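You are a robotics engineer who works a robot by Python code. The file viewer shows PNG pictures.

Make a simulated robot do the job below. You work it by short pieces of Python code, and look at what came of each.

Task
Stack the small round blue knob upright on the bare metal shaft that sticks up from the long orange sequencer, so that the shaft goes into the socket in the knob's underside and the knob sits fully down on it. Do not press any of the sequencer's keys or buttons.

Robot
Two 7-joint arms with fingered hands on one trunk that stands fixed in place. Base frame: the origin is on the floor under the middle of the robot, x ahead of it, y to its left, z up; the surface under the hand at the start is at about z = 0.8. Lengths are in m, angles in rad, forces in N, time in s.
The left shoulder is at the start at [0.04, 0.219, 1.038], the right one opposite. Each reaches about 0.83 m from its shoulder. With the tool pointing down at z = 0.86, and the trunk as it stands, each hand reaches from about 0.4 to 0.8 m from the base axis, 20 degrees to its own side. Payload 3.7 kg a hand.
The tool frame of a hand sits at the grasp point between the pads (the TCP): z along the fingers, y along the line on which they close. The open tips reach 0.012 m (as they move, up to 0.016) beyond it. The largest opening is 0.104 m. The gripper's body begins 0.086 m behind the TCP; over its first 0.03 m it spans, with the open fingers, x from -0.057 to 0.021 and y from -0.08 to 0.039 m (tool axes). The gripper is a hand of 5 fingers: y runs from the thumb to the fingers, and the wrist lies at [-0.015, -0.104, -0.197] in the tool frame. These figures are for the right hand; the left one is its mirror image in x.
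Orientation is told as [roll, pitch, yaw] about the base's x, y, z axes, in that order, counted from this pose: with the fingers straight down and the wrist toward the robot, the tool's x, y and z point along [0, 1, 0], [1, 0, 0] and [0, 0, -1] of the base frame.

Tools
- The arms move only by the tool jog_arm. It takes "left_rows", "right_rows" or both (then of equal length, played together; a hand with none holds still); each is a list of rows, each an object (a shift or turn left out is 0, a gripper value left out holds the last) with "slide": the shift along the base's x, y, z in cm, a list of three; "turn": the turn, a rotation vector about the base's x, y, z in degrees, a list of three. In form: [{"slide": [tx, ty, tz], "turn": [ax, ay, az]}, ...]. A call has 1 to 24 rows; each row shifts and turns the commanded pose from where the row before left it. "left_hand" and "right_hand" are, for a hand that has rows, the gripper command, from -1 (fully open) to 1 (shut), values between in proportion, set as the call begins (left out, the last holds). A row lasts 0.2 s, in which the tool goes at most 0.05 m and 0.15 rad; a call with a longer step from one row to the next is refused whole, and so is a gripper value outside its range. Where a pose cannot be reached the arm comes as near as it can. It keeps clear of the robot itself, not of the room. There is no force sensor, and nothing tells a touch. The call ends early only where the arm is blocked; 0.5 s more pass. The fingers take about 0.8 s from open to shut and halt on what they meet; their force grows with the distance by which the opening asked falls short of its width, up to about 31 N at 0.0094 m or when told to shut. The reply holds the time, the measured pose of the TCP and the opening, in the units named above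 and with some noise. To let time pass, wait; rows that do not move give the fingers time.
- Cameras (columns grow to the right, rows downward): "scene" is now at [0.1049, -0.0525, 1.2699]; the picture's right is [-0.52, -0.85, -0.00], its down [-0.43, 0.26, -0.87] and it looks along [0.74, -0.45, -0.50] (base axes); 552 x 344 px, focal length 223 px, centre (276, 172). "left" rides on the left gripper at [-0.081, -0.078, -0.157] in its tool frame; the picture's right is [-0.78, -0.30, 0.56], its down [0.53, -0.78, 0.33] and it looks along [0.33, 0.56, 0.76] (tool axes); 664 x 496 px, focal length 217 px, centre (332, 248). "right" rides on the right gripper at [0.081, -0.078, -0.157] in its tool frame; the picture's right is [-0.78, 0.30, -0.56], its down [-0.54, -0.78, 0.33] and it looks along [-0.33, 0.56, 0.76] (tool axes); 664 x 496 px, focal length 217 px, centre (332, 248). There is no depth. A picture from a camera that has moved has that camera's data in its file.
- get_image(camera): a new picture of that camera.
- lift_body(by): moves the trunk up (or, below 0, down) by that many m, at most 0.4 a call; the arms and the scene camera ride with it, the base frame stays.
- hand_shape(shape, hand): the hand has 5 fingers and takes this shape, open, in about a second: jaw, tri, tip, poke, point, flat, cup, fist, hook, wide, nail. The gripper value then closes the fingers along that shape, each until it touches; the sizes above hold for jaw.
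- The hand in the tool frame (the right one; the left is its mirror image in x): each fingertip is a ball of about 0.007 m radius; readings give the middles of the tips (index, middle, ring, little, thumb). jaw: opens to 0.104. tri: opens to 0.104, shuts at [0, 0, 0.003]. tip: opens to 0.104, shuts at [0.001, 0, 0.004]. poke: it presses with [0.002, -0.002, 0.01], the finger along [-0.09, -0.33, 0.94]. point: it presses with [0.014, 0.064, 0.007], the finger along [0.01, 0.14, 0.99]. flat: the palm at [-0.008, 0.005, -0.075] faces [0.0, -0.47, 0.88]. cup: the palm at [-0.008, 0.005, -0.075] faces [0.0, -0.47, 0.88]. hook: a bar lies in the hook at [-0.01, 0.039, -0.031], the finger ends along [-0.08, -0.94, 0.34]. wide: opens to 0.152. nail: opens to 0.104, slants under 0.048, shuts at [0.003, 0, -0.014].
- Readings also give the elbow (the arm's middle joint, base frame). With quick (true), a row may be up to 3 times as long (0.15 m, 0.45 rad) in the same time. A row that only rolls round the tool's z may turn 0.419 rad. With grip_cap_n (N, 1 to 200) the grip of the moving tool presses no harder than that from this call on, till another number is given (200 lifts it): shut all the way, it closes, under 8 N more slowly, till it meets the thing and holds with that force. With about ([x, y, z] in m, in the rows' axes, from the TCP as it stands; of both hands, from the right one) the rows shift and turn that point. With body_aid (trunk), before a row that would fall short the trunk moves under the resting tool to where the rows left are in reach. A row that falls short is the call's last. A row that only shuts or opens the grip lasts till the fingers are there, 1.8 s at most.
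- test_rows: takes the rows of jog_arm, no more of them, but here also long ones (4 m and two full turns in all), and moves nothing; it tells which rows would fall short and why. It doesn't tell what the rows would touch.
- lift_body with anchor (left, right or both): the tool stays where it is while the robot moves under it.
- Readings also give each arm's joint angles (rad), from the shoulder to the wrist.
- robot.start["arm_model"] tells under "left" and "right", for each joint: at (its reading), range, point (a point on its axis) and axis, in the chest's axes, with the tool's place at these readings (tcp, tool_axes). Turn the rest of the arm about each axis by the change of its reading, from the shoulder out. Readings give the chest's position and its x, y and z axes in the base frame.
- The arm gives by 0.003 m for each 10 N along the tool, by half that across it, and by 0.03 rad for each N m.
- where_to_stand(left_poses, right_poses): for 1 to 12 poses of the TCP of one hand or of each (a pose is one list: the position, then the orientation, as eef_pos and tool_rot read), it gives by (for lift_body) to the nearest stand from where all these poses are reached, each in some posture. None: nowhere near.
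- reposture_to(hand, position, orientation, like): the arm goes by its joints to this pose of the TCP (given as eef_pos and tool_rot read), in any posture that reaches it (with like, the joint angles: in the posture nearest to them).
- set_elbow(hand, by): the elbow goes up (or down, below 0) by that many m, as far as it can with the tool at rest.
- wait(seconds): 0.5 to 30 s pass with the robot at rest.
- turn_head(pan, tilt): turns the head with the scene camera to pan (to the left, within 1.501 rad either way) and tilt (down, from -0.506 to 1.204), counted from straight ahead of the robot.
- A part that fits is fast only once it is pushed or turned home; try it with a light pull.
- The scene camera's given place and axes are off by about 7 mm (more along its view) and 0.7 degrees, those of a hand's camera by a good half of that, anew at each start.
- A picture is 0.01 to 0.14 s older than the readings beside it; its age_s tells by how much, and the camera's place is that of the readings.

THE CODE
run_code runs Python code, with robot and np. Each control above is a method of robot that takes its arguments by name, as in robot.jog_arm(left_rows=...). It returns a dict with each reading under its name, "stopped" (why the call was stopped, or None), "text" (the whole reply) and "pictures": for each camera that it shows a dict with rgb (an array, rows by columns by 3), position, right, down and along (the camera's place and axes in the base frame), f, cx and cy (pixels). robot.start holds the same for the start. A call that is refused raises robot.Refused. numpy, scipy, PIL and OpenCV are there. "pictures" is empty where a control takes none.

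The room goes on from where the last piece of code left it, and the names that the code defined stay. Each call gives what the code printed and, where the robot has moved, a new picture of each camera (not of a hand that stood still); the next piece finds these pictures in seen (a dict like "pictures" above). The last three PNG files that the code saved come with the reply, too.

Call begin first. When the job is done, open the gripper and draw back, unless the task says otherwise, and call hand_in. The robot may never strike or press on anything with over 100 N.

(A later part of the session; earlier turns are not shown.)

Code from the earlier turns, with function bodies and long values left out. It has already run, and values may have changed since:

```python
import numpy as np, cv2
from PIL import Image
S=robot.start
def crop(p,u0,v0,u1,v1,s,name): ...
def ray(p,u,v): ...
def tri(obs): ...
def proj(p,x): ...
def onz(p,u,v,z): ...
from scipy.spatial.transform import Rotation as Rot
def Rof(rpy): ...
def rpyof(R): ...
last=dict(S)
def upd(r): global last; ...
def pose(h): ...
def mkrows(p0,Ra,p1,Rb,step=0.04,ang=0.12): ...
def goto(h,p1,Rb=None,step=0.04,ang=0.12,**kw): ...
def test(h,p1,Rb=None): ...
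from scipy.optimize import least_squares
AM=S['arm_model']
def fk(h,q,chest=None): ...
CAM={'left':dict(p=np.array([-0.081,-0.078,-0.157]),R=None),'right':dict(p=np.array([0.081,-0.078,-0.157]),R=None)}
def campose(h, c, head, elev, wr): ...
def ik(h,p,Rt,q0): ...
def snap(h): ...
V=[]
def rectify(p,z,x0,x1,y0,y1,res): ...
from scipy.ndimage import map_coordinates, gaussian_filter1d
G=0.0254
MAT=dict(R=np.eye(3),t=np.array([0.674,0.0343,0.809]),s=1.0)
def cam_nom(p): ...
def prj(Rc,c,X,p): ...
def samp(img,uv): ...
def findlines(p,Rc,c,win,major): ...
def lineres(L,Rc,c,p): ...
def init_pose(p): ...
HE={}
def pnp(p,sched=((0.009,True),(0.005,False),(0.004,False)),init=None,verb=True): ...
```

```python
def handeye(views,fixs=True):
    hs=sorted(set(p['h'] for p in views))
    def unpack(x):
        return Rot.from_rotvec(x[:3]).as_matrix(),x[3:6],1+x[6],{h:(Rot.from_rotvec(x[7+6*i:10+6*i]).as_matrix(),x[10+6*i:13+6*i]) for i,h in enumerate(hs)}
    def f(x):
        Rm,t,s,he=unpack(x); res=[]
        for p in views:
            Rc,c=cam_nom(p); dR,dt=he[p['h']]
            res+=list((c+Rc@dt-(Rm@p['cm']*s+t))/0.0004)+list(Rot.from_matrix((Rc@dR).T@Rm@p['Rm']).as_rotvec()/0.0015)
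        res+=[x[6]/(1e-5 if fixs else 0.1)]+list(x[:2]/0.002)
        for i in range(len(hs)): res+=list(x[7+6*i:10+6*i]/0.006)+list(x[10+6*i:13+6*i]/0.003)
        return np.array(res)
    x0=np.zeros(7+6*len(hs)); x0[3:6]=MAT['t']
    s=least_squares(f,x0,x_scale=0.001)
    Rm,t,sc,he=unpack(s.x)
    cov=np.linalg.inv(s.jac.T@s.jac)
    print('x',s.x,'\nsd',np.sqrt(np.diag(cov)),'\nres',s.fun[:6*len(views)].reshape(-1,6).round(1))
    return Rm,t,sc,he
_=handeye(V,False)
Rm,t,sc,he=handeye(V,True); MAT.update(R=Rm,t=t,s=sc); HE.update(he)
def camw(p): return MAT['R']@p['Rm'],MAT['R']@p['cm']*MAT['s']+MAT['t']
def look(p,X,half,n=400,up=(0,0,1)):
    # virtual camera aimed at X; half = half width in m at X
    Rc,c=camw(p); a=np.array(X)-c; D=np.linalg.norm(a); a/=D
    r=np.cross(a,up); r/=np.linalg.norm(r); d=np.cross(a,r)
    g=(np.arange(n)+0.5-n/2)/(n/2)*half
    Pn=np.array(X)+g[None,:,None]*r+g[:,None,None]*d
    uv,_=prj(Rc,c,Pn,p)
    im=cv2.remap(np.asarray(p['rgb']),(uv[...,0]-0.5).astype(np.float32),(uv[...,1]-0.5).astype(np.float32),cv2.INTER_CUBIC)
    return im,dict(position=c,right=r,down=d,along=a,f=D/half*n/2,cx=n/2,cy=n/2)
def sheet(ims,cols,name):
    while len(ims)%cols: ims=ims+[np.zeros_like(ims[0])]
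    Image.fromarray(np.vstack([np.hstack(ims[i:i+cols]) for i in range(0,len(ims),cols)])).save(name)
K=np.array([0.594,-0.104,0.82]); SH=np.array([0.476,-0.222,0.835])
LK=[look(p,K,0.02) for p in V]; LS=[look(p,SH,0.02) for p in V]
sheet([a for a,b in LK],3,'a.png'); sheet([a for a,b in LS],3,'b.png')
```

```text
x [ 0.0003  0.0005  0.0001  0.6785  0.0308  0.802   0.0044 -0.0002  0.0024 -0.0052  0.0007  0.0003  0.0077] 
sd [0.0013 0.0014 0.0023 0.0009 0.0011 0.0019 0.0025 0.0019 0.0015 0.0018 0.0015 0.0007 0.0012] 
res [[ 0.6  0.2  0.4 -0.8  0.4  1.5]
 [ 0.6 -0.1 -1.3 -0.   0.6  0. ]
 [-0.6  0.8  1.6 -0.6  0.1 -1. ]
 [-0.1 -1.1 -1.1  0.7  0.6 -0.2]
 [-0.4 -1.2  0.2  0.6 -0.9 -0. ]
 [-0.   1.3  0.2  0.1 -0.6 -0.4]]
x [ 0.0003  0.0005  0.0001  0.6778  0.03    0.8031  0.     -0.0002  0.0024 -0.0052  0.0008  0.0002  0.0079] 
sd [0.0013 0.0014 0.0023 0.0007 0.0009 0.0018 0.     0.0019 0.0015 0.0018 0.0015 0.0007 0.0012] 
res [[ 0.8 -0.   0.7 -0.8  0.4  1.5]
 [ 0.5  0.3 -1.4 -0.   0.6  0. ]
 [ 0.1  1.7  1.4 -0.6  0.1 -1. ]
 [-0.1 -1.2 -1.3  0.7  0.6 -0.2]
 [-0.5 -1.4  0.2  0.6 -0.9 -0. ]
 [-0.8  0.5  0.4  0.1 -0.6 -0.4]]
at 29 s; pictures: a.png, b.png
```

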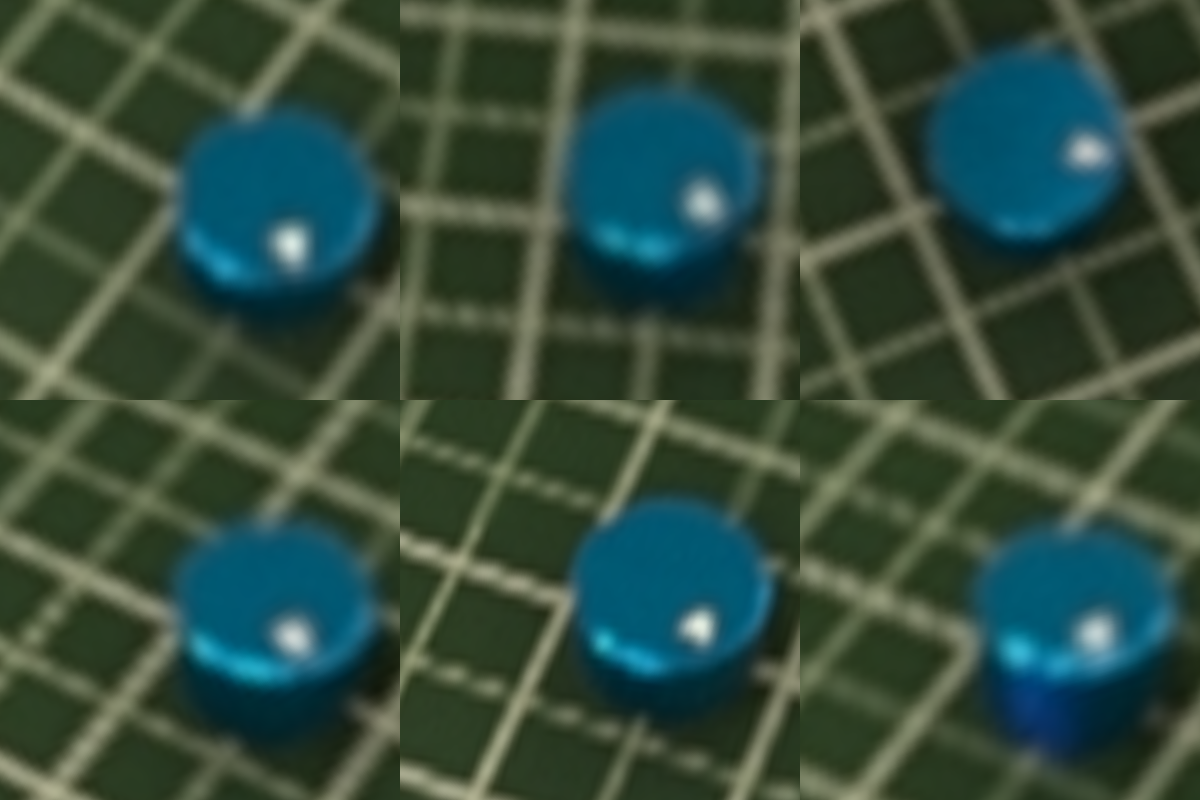

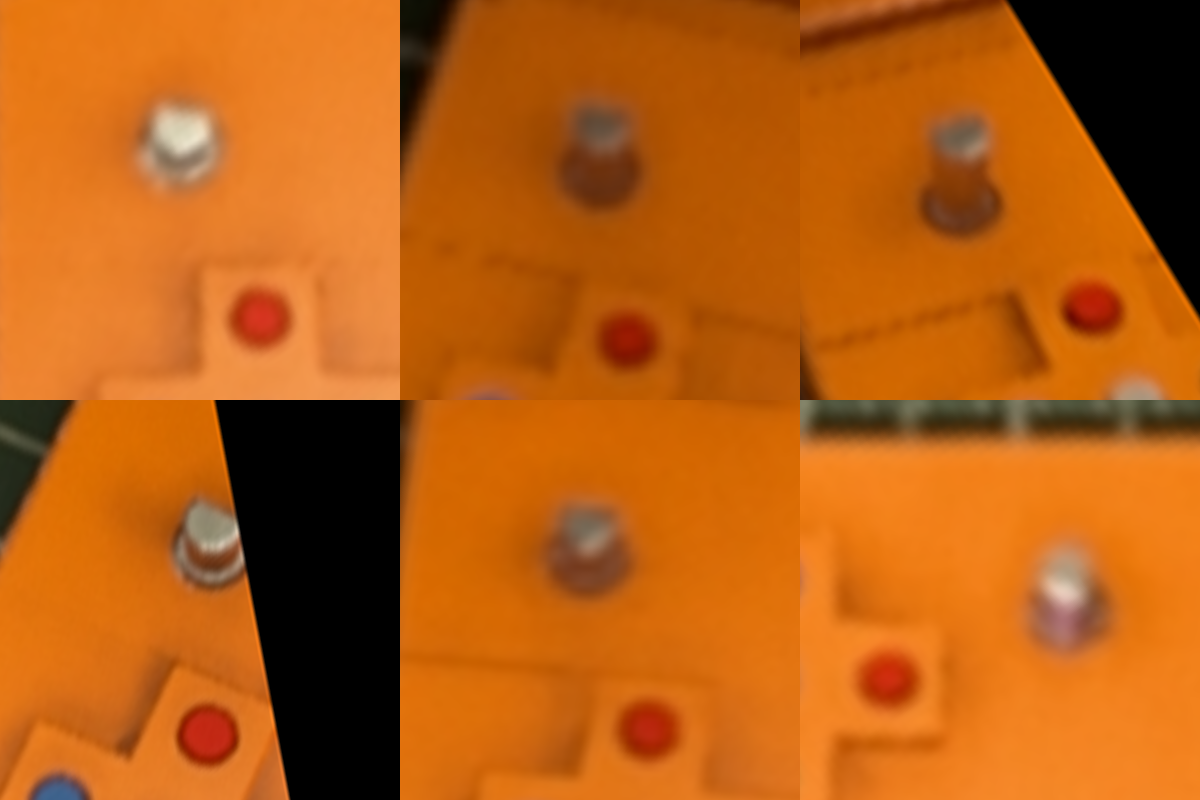

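```python
def T(LL,pts):
    return tri([(LL[i][1],u%400,v%400) for i,(u,v) in enumerate(pts) if u is not None])
print('ktop',T(LK,[(276,199),(664,176),(1026,144),(274,603),(672,587),(1075,602)]))
print('dot',T(LK,[(290,245),(703,204),(1087,152),(293,638),(697,629),(1096,635)]))
print('stop',T(LS,[(183,127),(601,127),(961,137),(211,522),(588,526),(1066,575)]))
print('sfoot',T(LS,[(181,147),(600,172),(961,204),(211,550),(589,555),(1069,615)]))
print('red',T(LS,[(259,318),(627,340),(1092,305),(208,734),(649,730),(888,679)]))
```

```text
ktop (array([ 0.5994, -0.1096,  0.8174]), [array([-0.37,  0.47]), array([-3.32, -1.41]), array([ 2.3 , -2.74]), array([ 0.93, -0.46]), array([-0.89,  1.11]), array([-0.43,  1.71])])
dot (array([ 0.5951, -0.1142,  0.8193]), [array([ 1.55, -0.46]), array([-0.98,  0.37]), array([0.32, 1.83]), array([0.37, 0.79]), array([ 1.65, -1.27]), array([-1.46, -0.61])])
stop (array([ 0.4778, -0.2288,  0.8376]), [array([-1.94,  1.19]), array([ 0.12, -1.76]), array([0.45, 0.52]), array([1.19, 4.08]), array([ 0.54, -0.47]), array([ 2.73, -1.4 ])])
sfoot (array([ 0.4779, -0.2292,  0.8262]), [array([-0.  , -1.49]), array([1.22, 0.68]), array([-0.14, -0.21]), array([ 1.2 , -0.77]), array([-0.43,  3.17]), array([ 0.46, -2.09])])
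red (array([ 0.47  , -0.2108,  0.8289]), [array([1.52, 0.16]), array([ 0.53, -1.18]), array([0.99, 1.99]), array([-0.35,  0.89]), array([-0.26, -0.69]), array([ 1.17, -1.97])])
at 29 s; pictures: none, as the robot has not moved
```

```python
upd(robot.hand_shape(shape='tri',hand='right'))
upd(robot.jog_arm(right_rows=[{}]*3,right_hand=0.35))
for pos,rpy in [([0.52,-0.24,0.92],[-0.5,0,0]),([0.56,-0.22,0.91],[-0.3,-0.55,0.0]),([0.56,-0.20,0.92],[0.35,-0.4,0.5]),([0.50,-0.22,0.92],[0.3,0.1,0.7]),([0.50,-0.25,0.92],[-0.35,-0.2,-0.6]),([0.55,-0.2,0.92],[0,0,0])]:
    r=goto('right',pos,Rof(rpy)); upd(robot.wait(seconds=0.7)); V.append(snap('right')); pnp(V[-1])
_=handeye(V,False)
Rm,t,sc,he=handeye(V,True); MAT.update(R=Rm,t=t,s=sc); HE.update(he)
LK=[look(p,[0.599,-0.11,0.812],0.02) for p in V[6:]]; LS=[look(p,[0.478,-0.229,0.832],0.02) for p in V[6:]]
sheet([a for a,b in LK],3,'a.png'); sheet([a for a,b in LS],3,'b.png')
```

```text
right [ 0.5187 -0.2391  0.9205] [-0.497  0.002  0.006] 0.0354
867 med res 0.068 dc mm [ 0.8662 -0.3775  0.6433] drot deg [0.0786 0.0314 0.068 ]
right [ 0.5602 -0.2192  0.9098] [-0.303 -0.552 -0.005] 0.0354
676 med res 0.065 dc mm [ 1.0427 -0.2507  0.1486] drot deg [-0.0385  0.0216 -0.0391]
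right [ 0.5595 -0.2002  0.9231] [ 0.351 -0.403  0.499] 0.0354
871 med res 0.07 dc mm [0.0481 0.6295 0.5796] drot deg [0.0344 0.0472 0.0945]
right [ 0.5015 -0.2178  0.9182] [0.304 0.105 0.699] 0.0354
1289 med res 0.067 dc mm [ 0.0885  0.5781 -0.2697] drot deg [-0.0721  0.0346  0.0363]
right [ 0.4998 -0.2518  0.9209] [-0.352 -0.206 -0.598] 0.0354
821 med res 0.07 dc mm [-1.4665 -0.586   0.7739] drot deg [0.0443 0.0751 0.0692]
right [ 0.5502 -0.2     0.9182] [ 0.001  0.008 -0.004] 0.0354
925 med res 0.057 dc mm [ 0.7146 -0.0204  0.7268] drot deg [0.0614 0.0752 0.0126]
x [ 0.0006  0.0005  0.0005  0.6785  0.0304  0.8015  0.0035  0.0003  0.0025 -0.0049  0.0008  0.0005  0.0086] 
sd [0.0009 0.0009 0.0012 0.0006 0.0007 0.0006 0.0022 0.0011 0.0011 0.0009 0.0004 0.0004 0.0004] 
res [[ 0.8  0.2  0.8 -0.9  0.1  1.2]
 [ 0.8 -0.  -1.  -0.1  0.3 -0.3]
 [-0.2  0.9  1.7 -0.7 -0.2 -1.2]
 [ 0.9 -0.5 -0.6  0.7  0.3 -0.4]
 [-0.9 -1.4  0.5  0.4 -1.2 -0.3]
 [-0.1  1.2  0.6 -0.  -0.9 -0.7]
 [-1.8 -0.3 -0.4  0.9  0.2  0.6]
 [-1.5 -0.4  1.3 -0.6 -0.  -0.5]
 [ 0.9  0.4 -1.   0.3  0.3  0.9]
 [ 0.1 -0.1  0.5 -0.9  0.2  0.1]
 [ 2.9  0.3 -0.9  0.4  0.5  0.6]
 [-1.8 -0.3 -1.7  0.6  0.6 -0.1]]
x [ 0.0006  0.0005  0.0005  0.678   0.0296  0.802   0.      0.0003  0.0025 -0.0049  0.0008  0.0005  0.009 ] 
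sd [0.0009 0.0009 0.0012 0.0004 0.0004 0.0005 0.     0.0011 0.0011 0.0009 0.0004 0.0004 0.0003] 
res [[ 0.9 -0.1  1.  -0.9  0.1  1.2]
 [ 0.7  0.2 -1.1 -0.1  0.3 -0.3]
 [ 0.3  1.6  1.6 -0.7 -0.2 -1.2]
 [ 1.2 -0.4 -0.7  0.7  0.3 -0.4]
 [-1.1 -1.7  0.4  0.4 -1.2 -0.3]
 [-0.7  0.5  0.8 -0.  -0.9 -0.7]
 [-1.9 -0.2 -0.4  0.9  0.2  0.6]
 [-1.5 -0.2  1.1 -0.6 -0.  -0.5]
 [ 1.   0.2 -0.9  0.3  0.3  0.9]
 [-0.2 -0.2  0.6 -0.9  0.2  0.1]
 [ 2.8  0.3 -0.9  0.4  0.5  0.6]
 [-1.6 -0.1 -1.6  0.6  0.6 -0.1]]
at 48 s; pictures: scene, right, a.png, b.png
```

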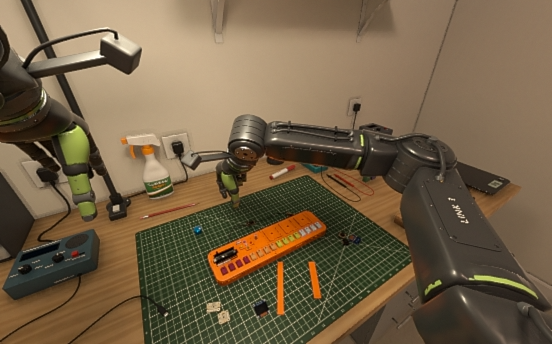

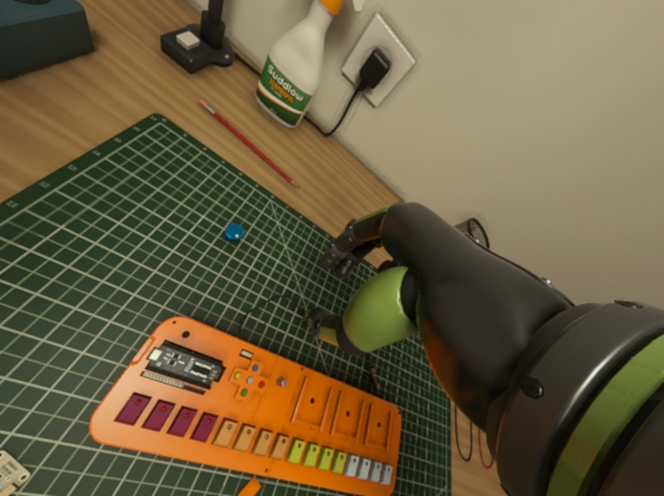

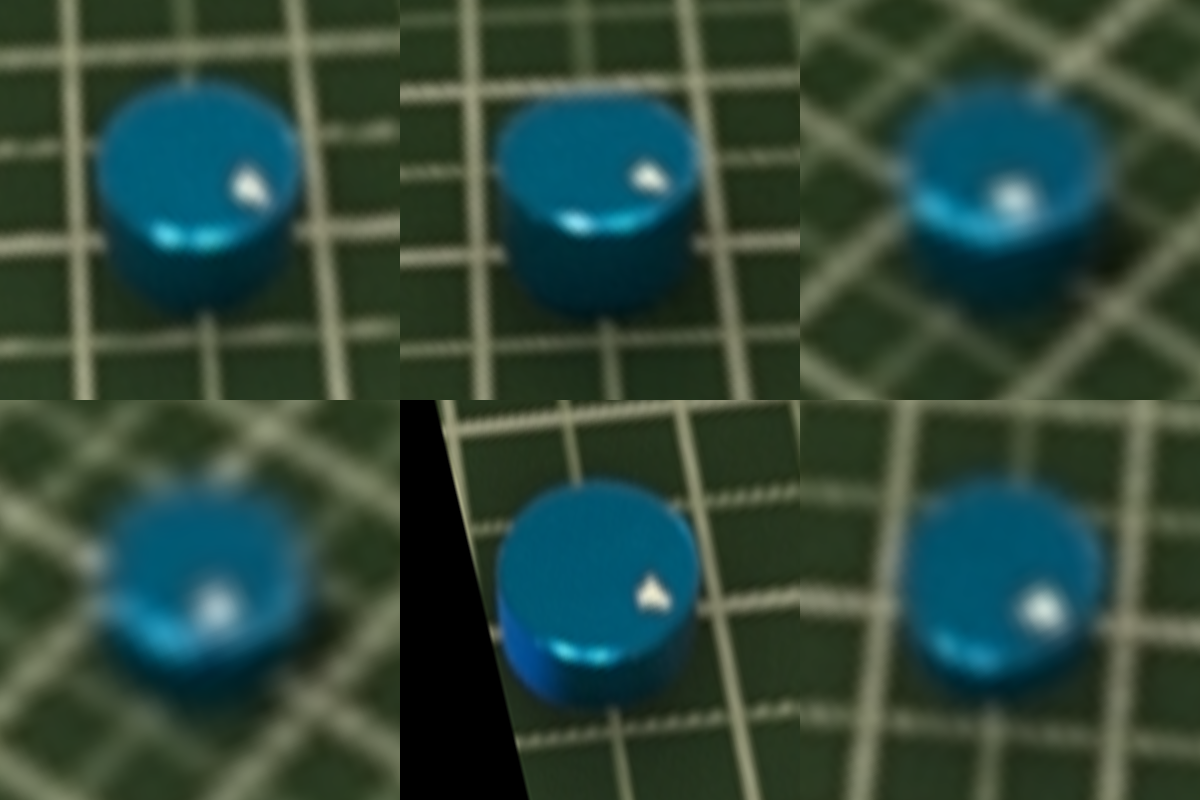

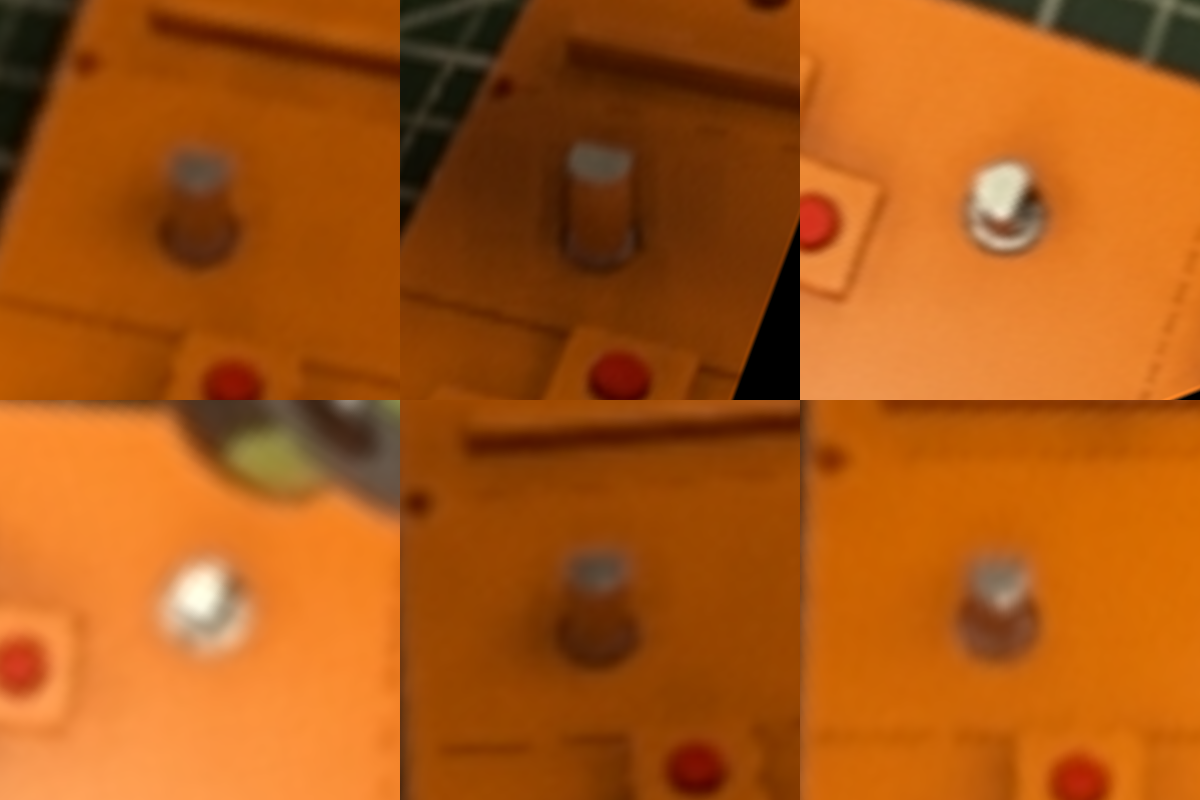

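```python
print('ktop',T(LK,[(198,165),(598,163),(1003,163),(204,572),(597,573),(1001,570)]))
print('dot',T(LK,[(249,187),(649,178),(1015,199),(216,609),(652,596),(1042,609)]))
print('stop',T(LS,[(200,167),(600,159),(1006,187),(207,591),(598,568),(999,574)]))
print('sfoot',T(LS,[(200,233),(600,240),(1005,213),(206,610),(597,634),(998,622)]))
def handpts(h,p,Rt,shape='fist'):
    sx=-1 if h=='left' else 1
    lo,hi={'fist':([-0.058,-0.052,-0.129],[0.028,0.041,-0.012]),'tri':([-0.058,-0.068,-0.129],[0.024,0.074,0.011])}[shape]
    B=np.array([[sx*x,y,z] for x in (lo[0],hi[0]) for y in (lo[1],hi[1]) for z in (lo[2],hi[2])])
    return B@Rt.T+p
for c,head,elev,wr in [((0.51,-0.04,0.89),10,0,40),((0.54,0.0,0.90),-15,0,40),((0.476,-0.11,0.885),-45,0,35),((0.40,-0.15,0.88),0,3,35)]:
    p1,R1=campose('left',c,head,elev,wr)
    q,e=ik('left',p1,R1,np.array(last['left_joint angles'])); B=handpts('left',p1,R1)
    print(c,head,'tcp',p1,'rpy',rpyof(R1),'\n  q',q,round(e,4),'elbow',fk('left',q)[2][3],'wrist',fk('left',q)[2][5],'box',B.min(0),B.max(0))
print(onz(V[3],137,67,0.802))
print(last['text'])
```

```text
ktop (array([ 0.5998, -0.1099,  0.8164]), [array([0.21, 1.41]), array([ 0.19, -0.51]), array([1.43, 1.66]), array([ 0.23, -3.99]), array([ 0.56, -1.37]), array([-1.44,  3.19])])
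dot (array([ 0.5956, -0.1146,  0.8181]), [array([-0.11,  0.58]), array([ 0.06, -0.28]), array([-0.75,  0.51]), array([-0.25,  0.01]), array([-0.69, -0.79]), array([ 1.23, -0.32])])
stop (array([ 0.4782, -0.2295,  0.837 ]), [array([-0.61, -1.23]), array([-0.22,  1.91]), array([-0.14,  1.91]), array([-1.36,  0.12]), array([-0.51, -1.9 ]), array([-1.04,  0.19])])
sfoot (array([ 0.4782, -0.2295,  0.8254]), [array([-0.34,  0.13]), array([0.03, 0.39]), array([0.49, 1.05]), array([-0.62, -1.85]), array([ 0.83, -0.35]), array([ 0.29, -0.25])])
(0.51, -0.04, 0.89) 10 tcp [0.6906 0.0262 0.8788] rpy [ 0.7511 -0.5337 -0.6938] 
  q [ 1.9842 -0.0012 -2.5156  1.449  -2.8123  0.9042 -1.3898] 0.0004 elbow [0.3374 0.208  1.15  ] wrist [0.482  0.0388 0.9587] box [ 0.5574 -0.0553  0.8434] [0.7207 0.0968 1.0149]
(0.54, 0.0, 0.9) -15 tcp [ 0.7317 -0.0163  0.8888] rpy [ 0.7511 -0.5337 -1.1301] 
  q [ 1.3588  0.2971 -1.4319  1.1763 -2.8123  0.3752 -2.7246] 0.0001 elbow [0.3434 0.2938 0.9749] wrist [0.548  0.0834 0.9686] box [ 0.5981 -0.0652  0.8534] [0.7672 0.0663 1.0249]
(0.476, -0.11, 0.885) -45 tcp [ 0.633  -0.2208  0.8709] rpy [ 0.6828 -0.5993 -1.6171] 
  q [ 1.4979 -0.0303 -1.7977  0.9629 -2.537  -0.099  -2.6803] 0.0 elbow [0.3559 0.1908 1.0099] wrist [ 0.5286 -0.0378  0.9461] box [ 0.5306 -0.2579  0.8346] [ 0.6736 -0.0992  1.0068]
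(0.4, -0.15, 0.88) 0 tcp [ 0.5898 -0.1173  0.8758] rpy [ 0.7308 -0.634  -0.8595] 
  q [ 2.0292 -0.2649 -2.4378  1.601  -2.8123  1.1337 -1.2179] 0.0001 elbow [0.3186 0.1246 1.1578] wrist [ 0.3829 -0.0618  0.9404] box [ 0.4516 -0.1774  0.8371] [ 0.6196 -0.0412  1.0087]
[0.6686 0.2407 0.802 ]
time: 48.0
left_eef_pos: [0.4571, 0.0251, 1.0851]
left_tool_rot: [0.002, 0.002, 0.001]
left_opening: 0.1038
left_shape: jaw
left_fingertips: [[-0.0054, 0.0577, 0.0034], [0.0115, 0.0592, 0.0041], [0.0282, 0.0602, 0.0], [0.0433, 0.057, -0.0192], [0.0003, -0.0586, 0.0017]]
left_joint angles: [2.054, 0.36, -1.33, 1.684, -1.703, 1.77, -1.848]
left_elbow: [0.3084, 0.3117, 1.1814]
right_eef_pos: [0.55, -0.2004, 0.9182]
right_tool_rot: [-0.002, 0.007, -0.007]
right_opening: 0.0354
right_shape: tri
right_fingertips: [[0.008, 0.0238, 0.004], [-0.0089, 0.0237, 0.0032], [-0.0248, -0.0063, -0.0557], [-0.0354, -0.008, -0.0624], [0.0002, -0.0246, 0.0028]]
right_joint angles: [1.784, 0.833, -1.59, 1.789, 1.206, -1.318, 1.012]
right_elbow: [0.2628, -0.4377, 1.0861]
trunk travel left (down, up): [-0.274, 0.197]
chest position: [0.002, -0.0006, 1.0366]
chest axes: [[1.0, 0.0, -0.0019], [0.0, 1.0, 0.0009], [0.0019, -0.0009, 1.0]]
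head pan, tilt: [-0.548, 0.522]
at 48 s; pictures: none, as the robot has not moved
```

```python
KN=np.array([0.5998,-0.1099,0.802]); SHF=np.array([0.4782,-0.2295,0.8254]); SHT=0.837
def avgpose(h,n=4):
    ps=[];Rs=[]
    for i in range(n):
        r=upd(robot.wait(seconds=0.5)); ps.append(r[h+'_eef_pos']); Rs.append(r[h+'_tool_rot'])
    return np.mean(ps,0),Rof(np.mean(Rs,0)),np.std(ps,0)
yaw=np.radians(-25); Rg=Rof([0,0,yaw])
tg=KN-Rg@np.array([0,0.001,0]); tg[2]=0.815
goto('right',tg+[0,0,0.08],Rg)
goto('right',tg+[0,0,0.025],Rg,step=0.02)
a=avgpose('right'); print(a[0]-tg,rpyof(a[1]),a[2])
p=snap('right'); pnp(p); V.append(p)
def tool_from_cam(p):
    # tool pose from the grid-fitted camera pose
    Rc,c=camw(p); return c-Rc@TC[p['h']]['R'].T@TC[p['h']]['p'],Rc@TC[p['h']]['R'].T
def mkTC(views):
    out={}
    for h in set(p['h'] for p in views):
        Rs=[];ps=[]
        for p in views:
            if p['h']!=h: continue
            Rc,c=camw(p); Rs.append(p['Rt'].T@Rc); ps.append(p['Rt'].T@(c-p['tcp']))
        out[h]=dict(R=Rot.from_matrix(Rs).mean().as_matrix(),p=np.mean(ps,0)); print(h,out[h]['p'],np.std(ps,0))
    return out
TC=mkTC(V)
tp,tR=tool_from_cam(p); print('cam-based',tp-tg,rpyof(tR))
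im,vc=look(p,KN+[0,0,0.02],0.045,800)
for f in last['right_fingertips'][:2]+last['right_fingertips'][4:]:
    X=tp+tR@np.array(f); u,v=proj(vc,X); cv2.circle(im,(int(u),int(v)),int(0.007*vc['f']/np.linalg.norm(X-vc['position'])),(255,255,0),1)
Image.fromarray(im).save('a.png')
```

```text
right [ 0.597  -0.1069  0.8974] [ 0.004 -0.003 -0.434] 0.0354
right [ 0.6021 -0.1127  0.8399] [-0.006 -0.001 -0.432] 0.0354
[ 0.0031 -0.0032  0.0254] [-0.005 -0.003 -0.434] [0. 0. 0.]
441 med res 0.057 dc mm [-0.1033  0.3893 -0.1447] drot deg [-0.0203 -0.0452 -0.0888]
right [ 0.0778 -0.0739 -0.1498] [0.0006 0.0006 0.0007]
cam-based [ 0.0025 -0.0028  0.0243] [-0.0066 -0.0007 -0.4331]
at 53 s; pictures: scene, right, a.png
```

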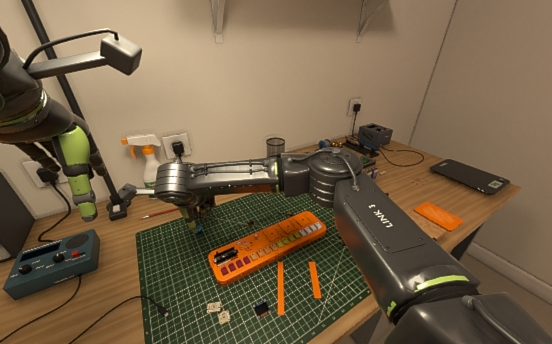

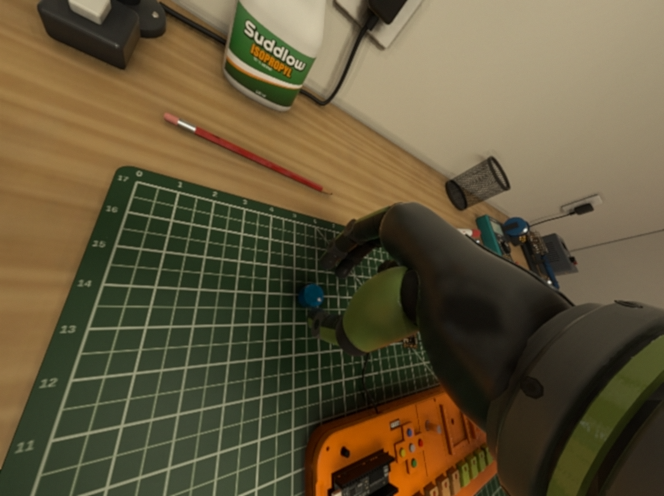

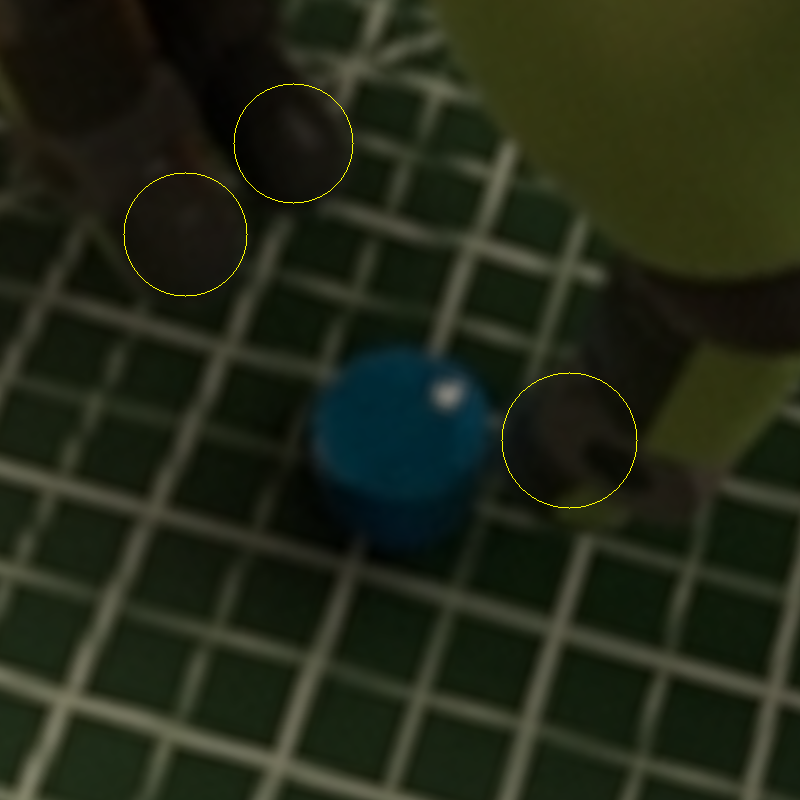

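```python
def jog(h,d=(0,0,0),turn=(0,0,0),n=1,hold=2,**kw):
    rows=[{'slide':[float(x)*100/n for x in d],'turn':[float(x)/n for x in turn]} for _ in range(n)]+[{}]*hold
    return upd(robot.jog_arm(**{h+'_rows':rows},**kw))
def meas(h='right'):
    upd(robot.wait(seconds=0.5)); p=snap(h); pnp(p,verb=False); tp,tR=tool_from_cam(p)
    print('read',p['tcp'],rpyof(p['Rt']),'cam',tp,rpyof(tR),'n',len(p['L']),'open',last[h+'_opening'])
    return p,tp,tR
jog('right',[-0.0028,0.003,-0.006],turn=[0.3,0.1,0],n=2)
p,tp,tR=meas(); print(tp-tg)
d=tg-(tp+p['tcp'])/2
jog('right',[d[0],d[1],d[2]+0.003],n=4)
p,tp,tR=meas(); print(tp-tg)
def showtips(p,tp,tR,X,half=0.04,n=800):
    im,vc=look(p,X,half,n); im=(255*(im/255.)**0.65).astype(np.uint8)
    for f in last['right_fingertips'][:2]+last['right_fingertips'][4:]:
        Y=tp+tR@np.array(f); u,v=proj(vc,Y); cv2.circle(im,(int(u),int(v)),int(0.007*vc['f']/np.linalg.norm(Y-vc['position'])),(255,255,0),1)
    return im,vc
Image.fromarray(showtips(p,tp,tR,KN+[0,0,0.012])[0]).save('a.png')
```

```text
read [ 0.5982 -0.1083  0.8334] [ 0.002  0.006 -0.436] cam [ 0.5986 -0.1087  0.8332] [ 0.0035  0.0083 -0.4336] n 426 open 0.0354
[-0.0003  0.0007  0.0182]
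read [ 0.5993 -0.1088  0.8199] [ 0.002  0.006 -0.436] cam [ 0.5987 -0.1093  0.8185] [ 0.0033  0.008  -0.4335] n 387 open 0.0354
[-0.0002  0.0001  0.0035]
at 56 s; pictures: scene, right, a.png
```

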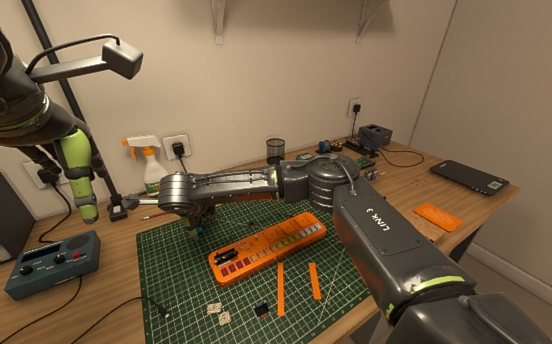

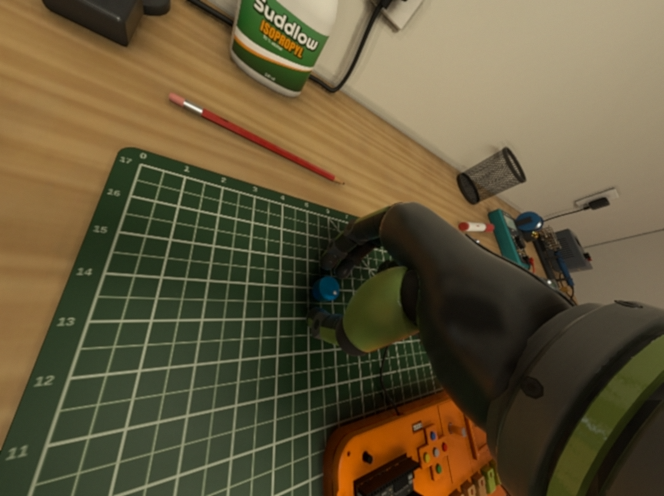

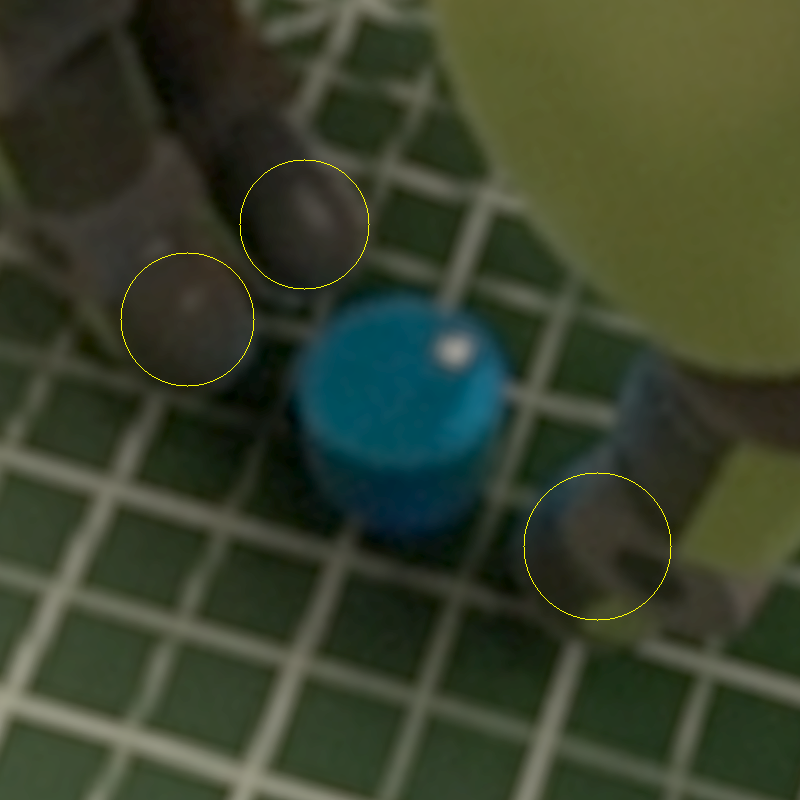

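```python
jog('right',[0,0,-0.004],turn=[-0.1,-0.3,0],n=2)
p,tp,tR=meas(); print(tp-tg)
r=upd(robot.jog_arm(right_rows=[{}]*3,right_hand=0.52,grip_cap_n=6))
print(r['right_opening'],r['right_fingertips'])
p1,tp1,tR1=meas()
r=upd(robot.jog_arm(right_rows=[{}]*6,right_hand=1,grip_cap_n=6))
print(r['right_opening'],r['right_fingertips'])
p,tp,tR=meas(); print(tp-tg,last['right_fingertips'])
PG,TPG,TRG=p,tp,tR
sheet([showtips(p1,tp1,tR1,KN+[0,0,0.012],0.03,600)[0],showtips(p,tp,tR,KN+[0,0,0.012],0.03,600)[0]],2,'a.png')
```

```text
read [ 0.5988 -0.1079  0.8153] [ 0.003 -0.001 -0.436] cam [ 0.5984 -0.1094  0.8147] [ 0.0025  0.0007 -0.4337] n 374 open 0.0355
[-0.0005  0.0001 -0.0003]
0.0238 [[0.0095, 0.0181, 0.003], [-0.0091, 0.0183, 0.0026], [-0.0255, -0.0062, -0.0585], [-0.0371, -0.0077, -0.0656], [-0.0001, -0.015, 0.0024]]
read [ 0.5989 -0.1075  0.8156] [ 0.003 -0.001 -0.436] cam [ 0.5984 -0.109   0.8151] [ 0.0027 -0.0003 -0.4335] n 380 open 0.0229
0.0128 [[0.0078, 0.0133, 0.0035], [-0.0075, 0.0132, 0.0042], [-0.025, -0.0068, -0.0626], [-0.0363, -0.0075, -0.0673], [-0.0003, -0.015, 0.0037]]
read [ 0.5989 -0.1075  0.8156] [ 0.003 -0.001 -0.436] cam [ 0.5984 -0.109   0.8151] [ 0.0026 -0.0003 -0.4335] n 390 open 0.0128
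[-0.0004  0.0005  0.0001] [[0.0078, 0.0133, 0.0035], [-0.0075, 0.0132, 0.0042], [-0.0255, -0.0058, -0.0645], [-0.0367, -0.0065, -0.0708], [-0.0003, -0.015, 0.0037]]
at 62 s; pictures: scene, right, a.png
```

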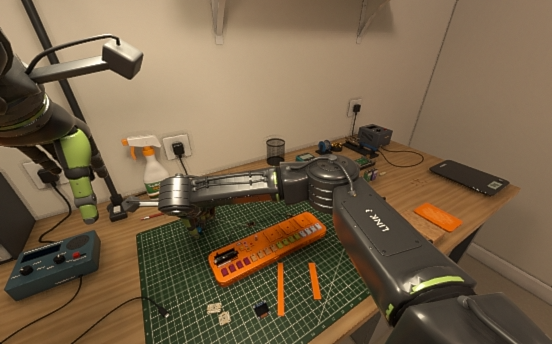

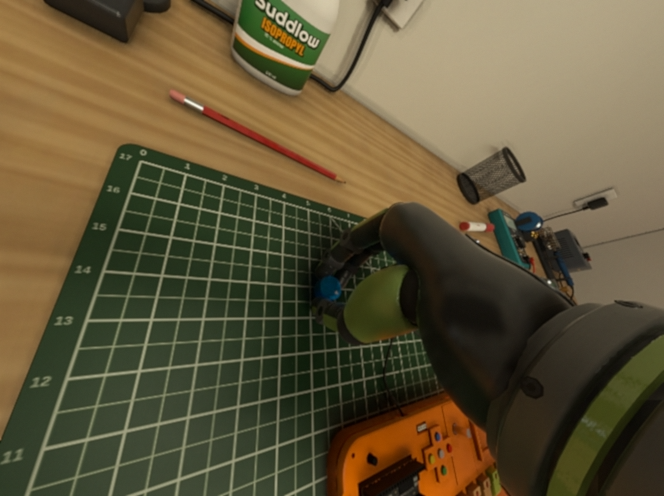

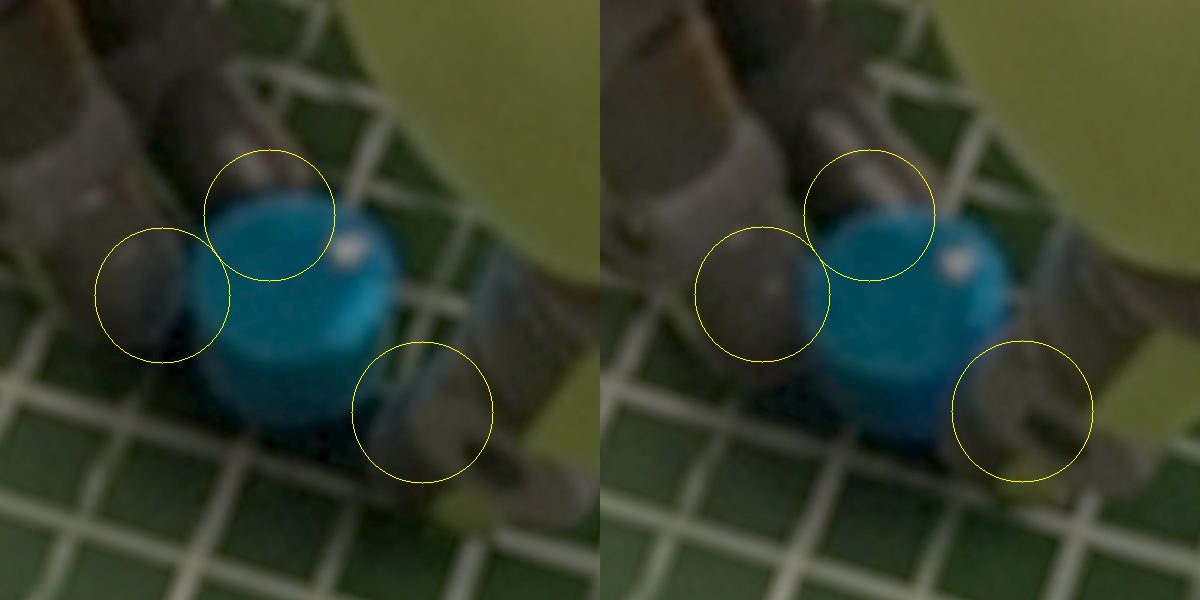

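```python
jog('right',[0,0,0.024],n=4)
jog('right',[0,0,0.07],n=4)
p,tp,tR=meas(); print(last['right_fingertips'])
def inhand(p,half=0.02,n=500,X=(0,0,0.003)):
    q=dict(p); Rc,c=TC['right']['R'],TC['right']['p']
    X=np.array(X,float); a=X-c; D=np.linalg.norm(a); a/=D
    r=np.cross(a,[0,0,-1.]); r/=np.linalg.norm(r); d=np.cross(a,r)
    g=(np.arange(n)+0.5-n/2)/(n/2)*half
    uv,_=prj(Rc,c,X+g[None,:,None]*r+g[:,None,None]*d,p)
    im=cv2.remap(np.asarray(p['rgb']),(uv[...,0]-0.5).astype(np.float32),(uv[...,1]-0.5).astype(np.float32),cv2.INTER_CUBIC)
    return (255*(im/255.)**0.65).astype(np.uint8),dict(position=c,right=r,down=d,along=a,f=D/half*n/2,cx=n/2,cy=n/2)
PL=p
sheet([inhand(PG)[0],inhand(p)[0]],2,'a.png')
```

```text
read [ 0.6003 -0.1111  0.9078] [ 0.003 -0.001 -0.436] cam [ 0.5991 -0.1104  0.9082] [ 0.0023 -0.0001 -0.4333] n 643 open 0.0128
[[0.0078, 0.0133, 0.0035], [-0.0085, 0.0127, 0.004], [-0.025, -0.0043, -0.0655], [-0.0367, -0.0065, -0.0708], [-0.0003, -0.015, 0.0037]]
at 65 s; pictures: scene, right, a.png
```

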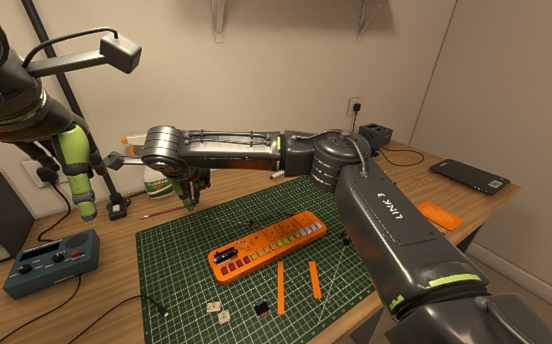

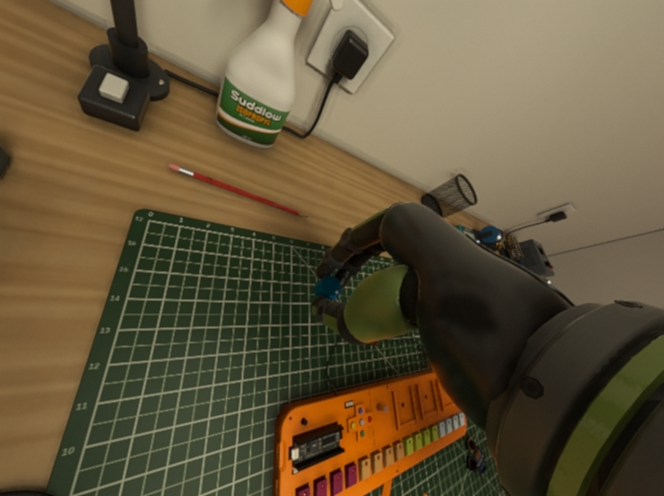

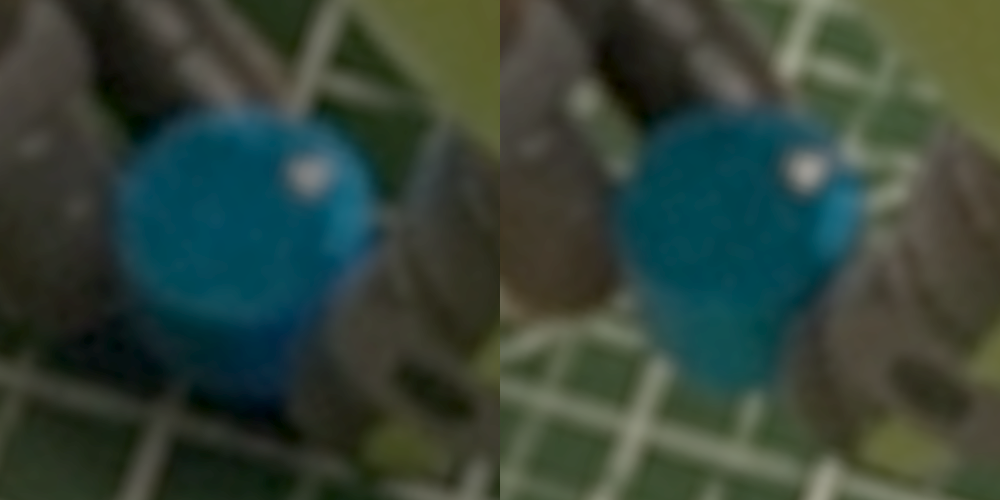

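```python
goto('right',[0.56,-0.20,0.96],Rof([0,0,0]),step=0.03)
goto('right',[0.47,-0.36,0.96],Rof([0,0,0.2]),step=0.03)
r=upd(robot.hand_shape(shape='fist',hand='left')); print(r['left_fingertips'],r['right_opening'])
pA,RA=campose('left',(0.476,-0.11,0.885),-45,0,35)
test('left',pA+[0,0,0.10],RA)
```

```text
right [ 0.5573 -0.1992  0.9598] [ 0.001 -0.002  0.   ] 0.0115
right [ 0.4711 -0.3603  0.9601] [-0.003  0.002  0.204] 0.0121
[[-0.0043, -0.0065, -0.0576], [0.0102, -0.0068, -0.0559], [0.025, -0.0105, -0.0569], [0.0383, -0.01, -0.0612], [-0.0217, 0.0212, -0.0193]] 0.0121
every row is in reach
left fingertips at the last pose, as now bent (base frame): [[0.593, -0.192, 1.003], [0.607, -0.187, 1.009], [0.617, -0.178, 1.015], [0.625, -0.173, 1.025], [0.601, -0.237, 0.985]]
at 70 s; pictures: scene, right, left
```

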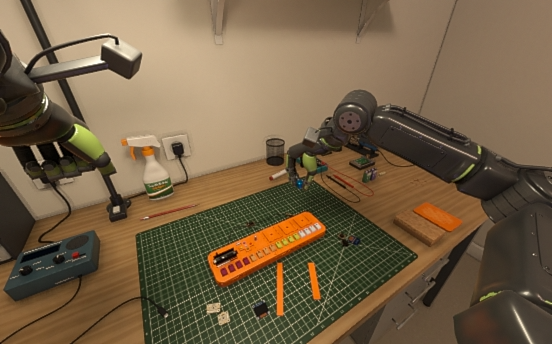

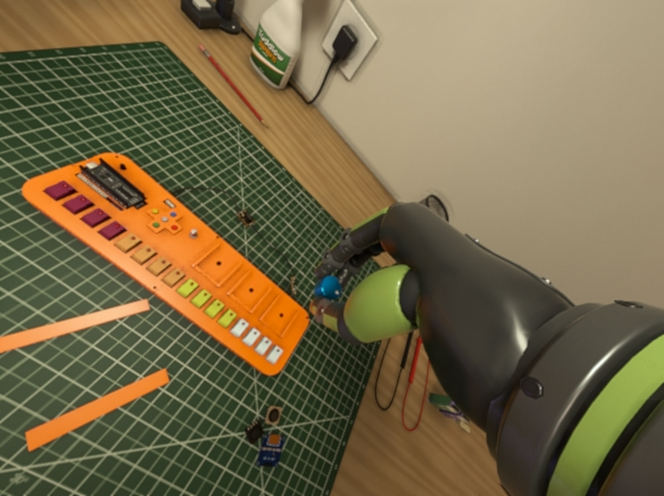

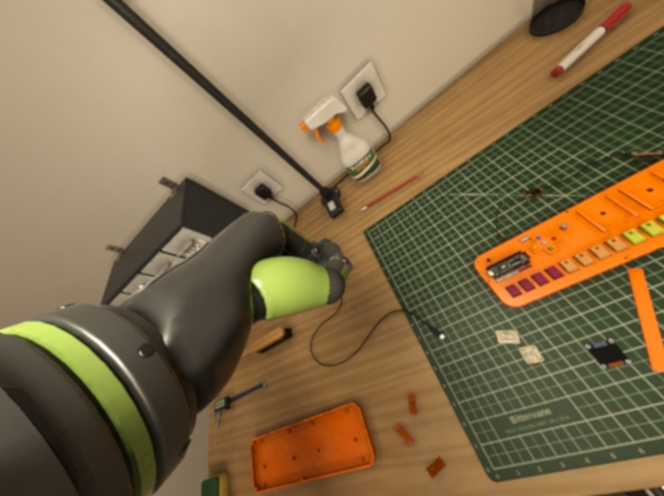

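```python
VL=[]
upd(robot.wait(seconds=0.5)); VL.append(snap('left'))
p0,Ra=pose('left'); rv=Rot.from_matrix(RA@Ra.T).as_rotvec()
for s in (0.33,0.66,1.0):
    r=goto('left',p0+(pA+[0,0,0.10]-p0)*s,Rot.from_rotvec(rv*s).as_matrix()@Ra)
    upd(robot.wait(seconds=0.7)); VL.append(snap('left'))
for p in VL:
    try: pnp(p)
    except Exception as e: print(e)
print(last['left_elbow'],last['left_joint angles'],last['right_opening'],last['right_fingertips'])
```

```text
left [ 0.5153 -0.0561  1.0487] [ 0.083 -0.296 -0.442] 0.0
left [ 0.5725 -0.1372  1.0092] [ 0.319 -0.526 -0.984] 0.0
left [ 0.6325 -0.2187  0.9686] [ 0.678 -0.601 -1.614] 0.0
1334 med res 0.069 dc mm [ 0.0576 -3.1814  1.8132] drot deg [-0.011  -0.0971 -0.1103]
1053 med res 0.073 dc mm [-0.9466 -2.8304  0.0056] drot deg [-0.058  -0.0563  0.1351]
833 med res 0.067 dc mm [-2.8557 -2.465   0.7265] drot deg [-0.0753  0.0679  0.066 ]
588 med res 0.061 dc mm [-3.9876  0.419  -0.7523] drot deg [-0.0129  0.0188  0.0759]
[0.3466, 0.1891, 1.1051] [1.813, -0.033, -2.002, 1.04, -2.178, -0.127, -2.669] 0.0117 [[0.0089, 0.0114, 0.0046], [-0.0082, 0.0132, 0.0037], [-0.025, -0.0043, -0.0655], [-0.0367, -0.0065, -0.0708], [-0.0001, -0.0147, 0.0035]]
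at 78 s; pictures: scene, left
```

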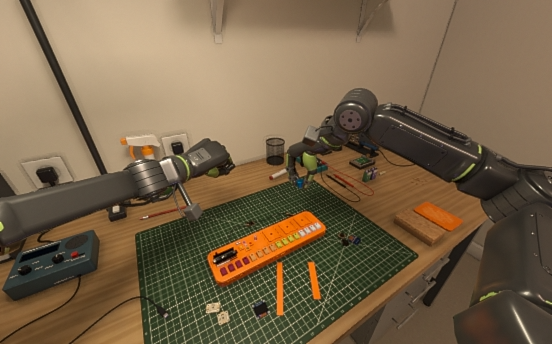

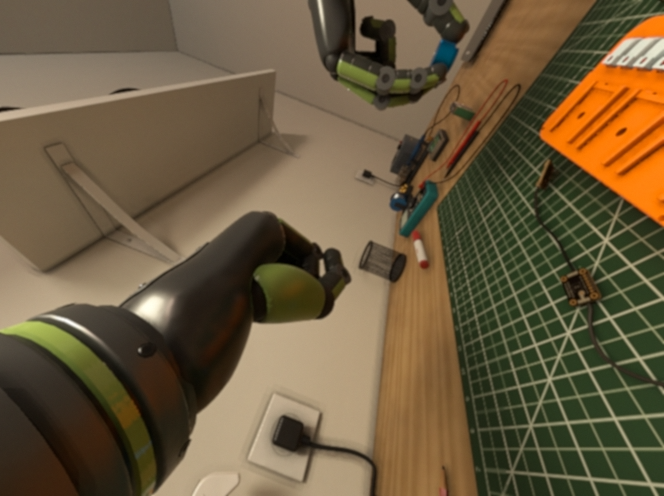

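```python
Rm,t,sc,he=handeye(V+VL,True); HE.update(he); MAT.update(R=Rm,t=t,s=sc)
TC=mkTC(V+VL)
R1=Rof([0.9,0,0])
test('right',[0.48,-0.26,1.01],R1)
goto('right',[0.48,-0.26,1.01],R1,step=0.03,ang=0.08)
upd(robot.wait(seconds=0.5))
goto('right',[0.485,-0.19,1.005],R1,step=0.02)
upd(robot.wait(seconds=0.7))
pl=snap('left'); pnp(pl); pr=snap('right')
tp,tR=pose('right')
Image.fromarray(pl['rgb']).save('b.png')
im,vc=look(pl,tp+tR@[0,0,0.01],0.025,800); Image.fromarray((255*(im/255.)**0.65).astype(np.uint8)).save('a.png')
print(last['right_fingertips'],last['right_opening'])
```

```text
x [-0.0002  0.0004 -0.0003  0.6782  0.0291  0.8022  0.      0.0002  0.0001  0.0004  0.0015 -0.0024 -0.002  -0.0003  0.0034 -0.0049  0.001   0.0005  0.0089] 
sd [0.0007 0.0007 0.0009 0.0004 0.0003 0.0004 0.     0.0012 0.0009 0.0009 0.0004 0.0003 0.0003 0.0008 0.0009 0.0008 0.0003 0.0003 0.0003] 
res [[ 1.1 -0.1  0.8 -0.9  0.1  1.3]
 [ 0.7  0.3 -1.1 -0.1  0.4 -0.1]
 [ 0.2  1.8  1.6 -0.6 -0.1 -1.1]
 [ 1.3 -0.2 -0.8  0.5  0.3 -0.6]
 [-1.1 -1.7  0.3  0.7 -1.1 -0.1]
 [-0.5  0.4  0.5 -0.  -0.8 -0.6]
 [-2.   0.2 -0.4  0.7  0.1  0.6]
 [-1.9  0.2  1.1 -0.5  0.  -0.8]
 [ 1.2  0.1 -1.2  0.3  0.3  0.8]
 [ 0.3 -0.2  0.3 -1.1  0.1  0.3]
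 [ 2.6  0.6 -0.8  0.5  0.7  0.8]
 [-1.6  0.  -1.6  0.6  0.7  0. ]
 [-0.1 -0.6  0.5 -0.  -0.4 -0.8]
 [ 0.3 -0.2 -1.2  0.2 -0.6 -1.5]
 [-1.5 -0.3  2.7 -0.2 -0.3  1.1]
 [-0.2  1.4 -1.  -0.4  0.9  0.1]
 [ 1.3 -1.9  0.2  0.4 -0.   0.2]]
right [ 0.0777 -0.0738 -0.15  ] [0.0005 0.0006 0.0007]
left [-0.084  -0.0774 -0.1585] [0.0011 0.0004 0.0007]
every row is in reach
right fingertips at the last pose, as now bent (base frame): [[0.492, -0.25, 1.015], [0.493, -0.261, 1.001], [0.476, -0.326, 1.031], [0.474, -0.337, 1.025], [0.465, -0.257, 1.008]]
right [ 0.4796 -0.261   1.0095] [0.897 0.004 0.004] 0.0128
right [ 0.4838 -0.1889  1.0049] [ 0.906  0.002 -0.005] 0.0138
553 med res 0.062 dc mm [-0.47    0.8057 -0.0837] drot deg [ 0.0566 -0.0076 -0.0033]
[[0.0096, 0.0134, 0.0039], [-0.0093, 0.0133, 0.0036], [-0.025, -0.0052, -0.0651], [-0.0369, -0.0056, -0.0704], [-0.0005, -0.0151, 0.0026]] 0.013
at 84 s; pictures: scene, right, b.png, a.png
```

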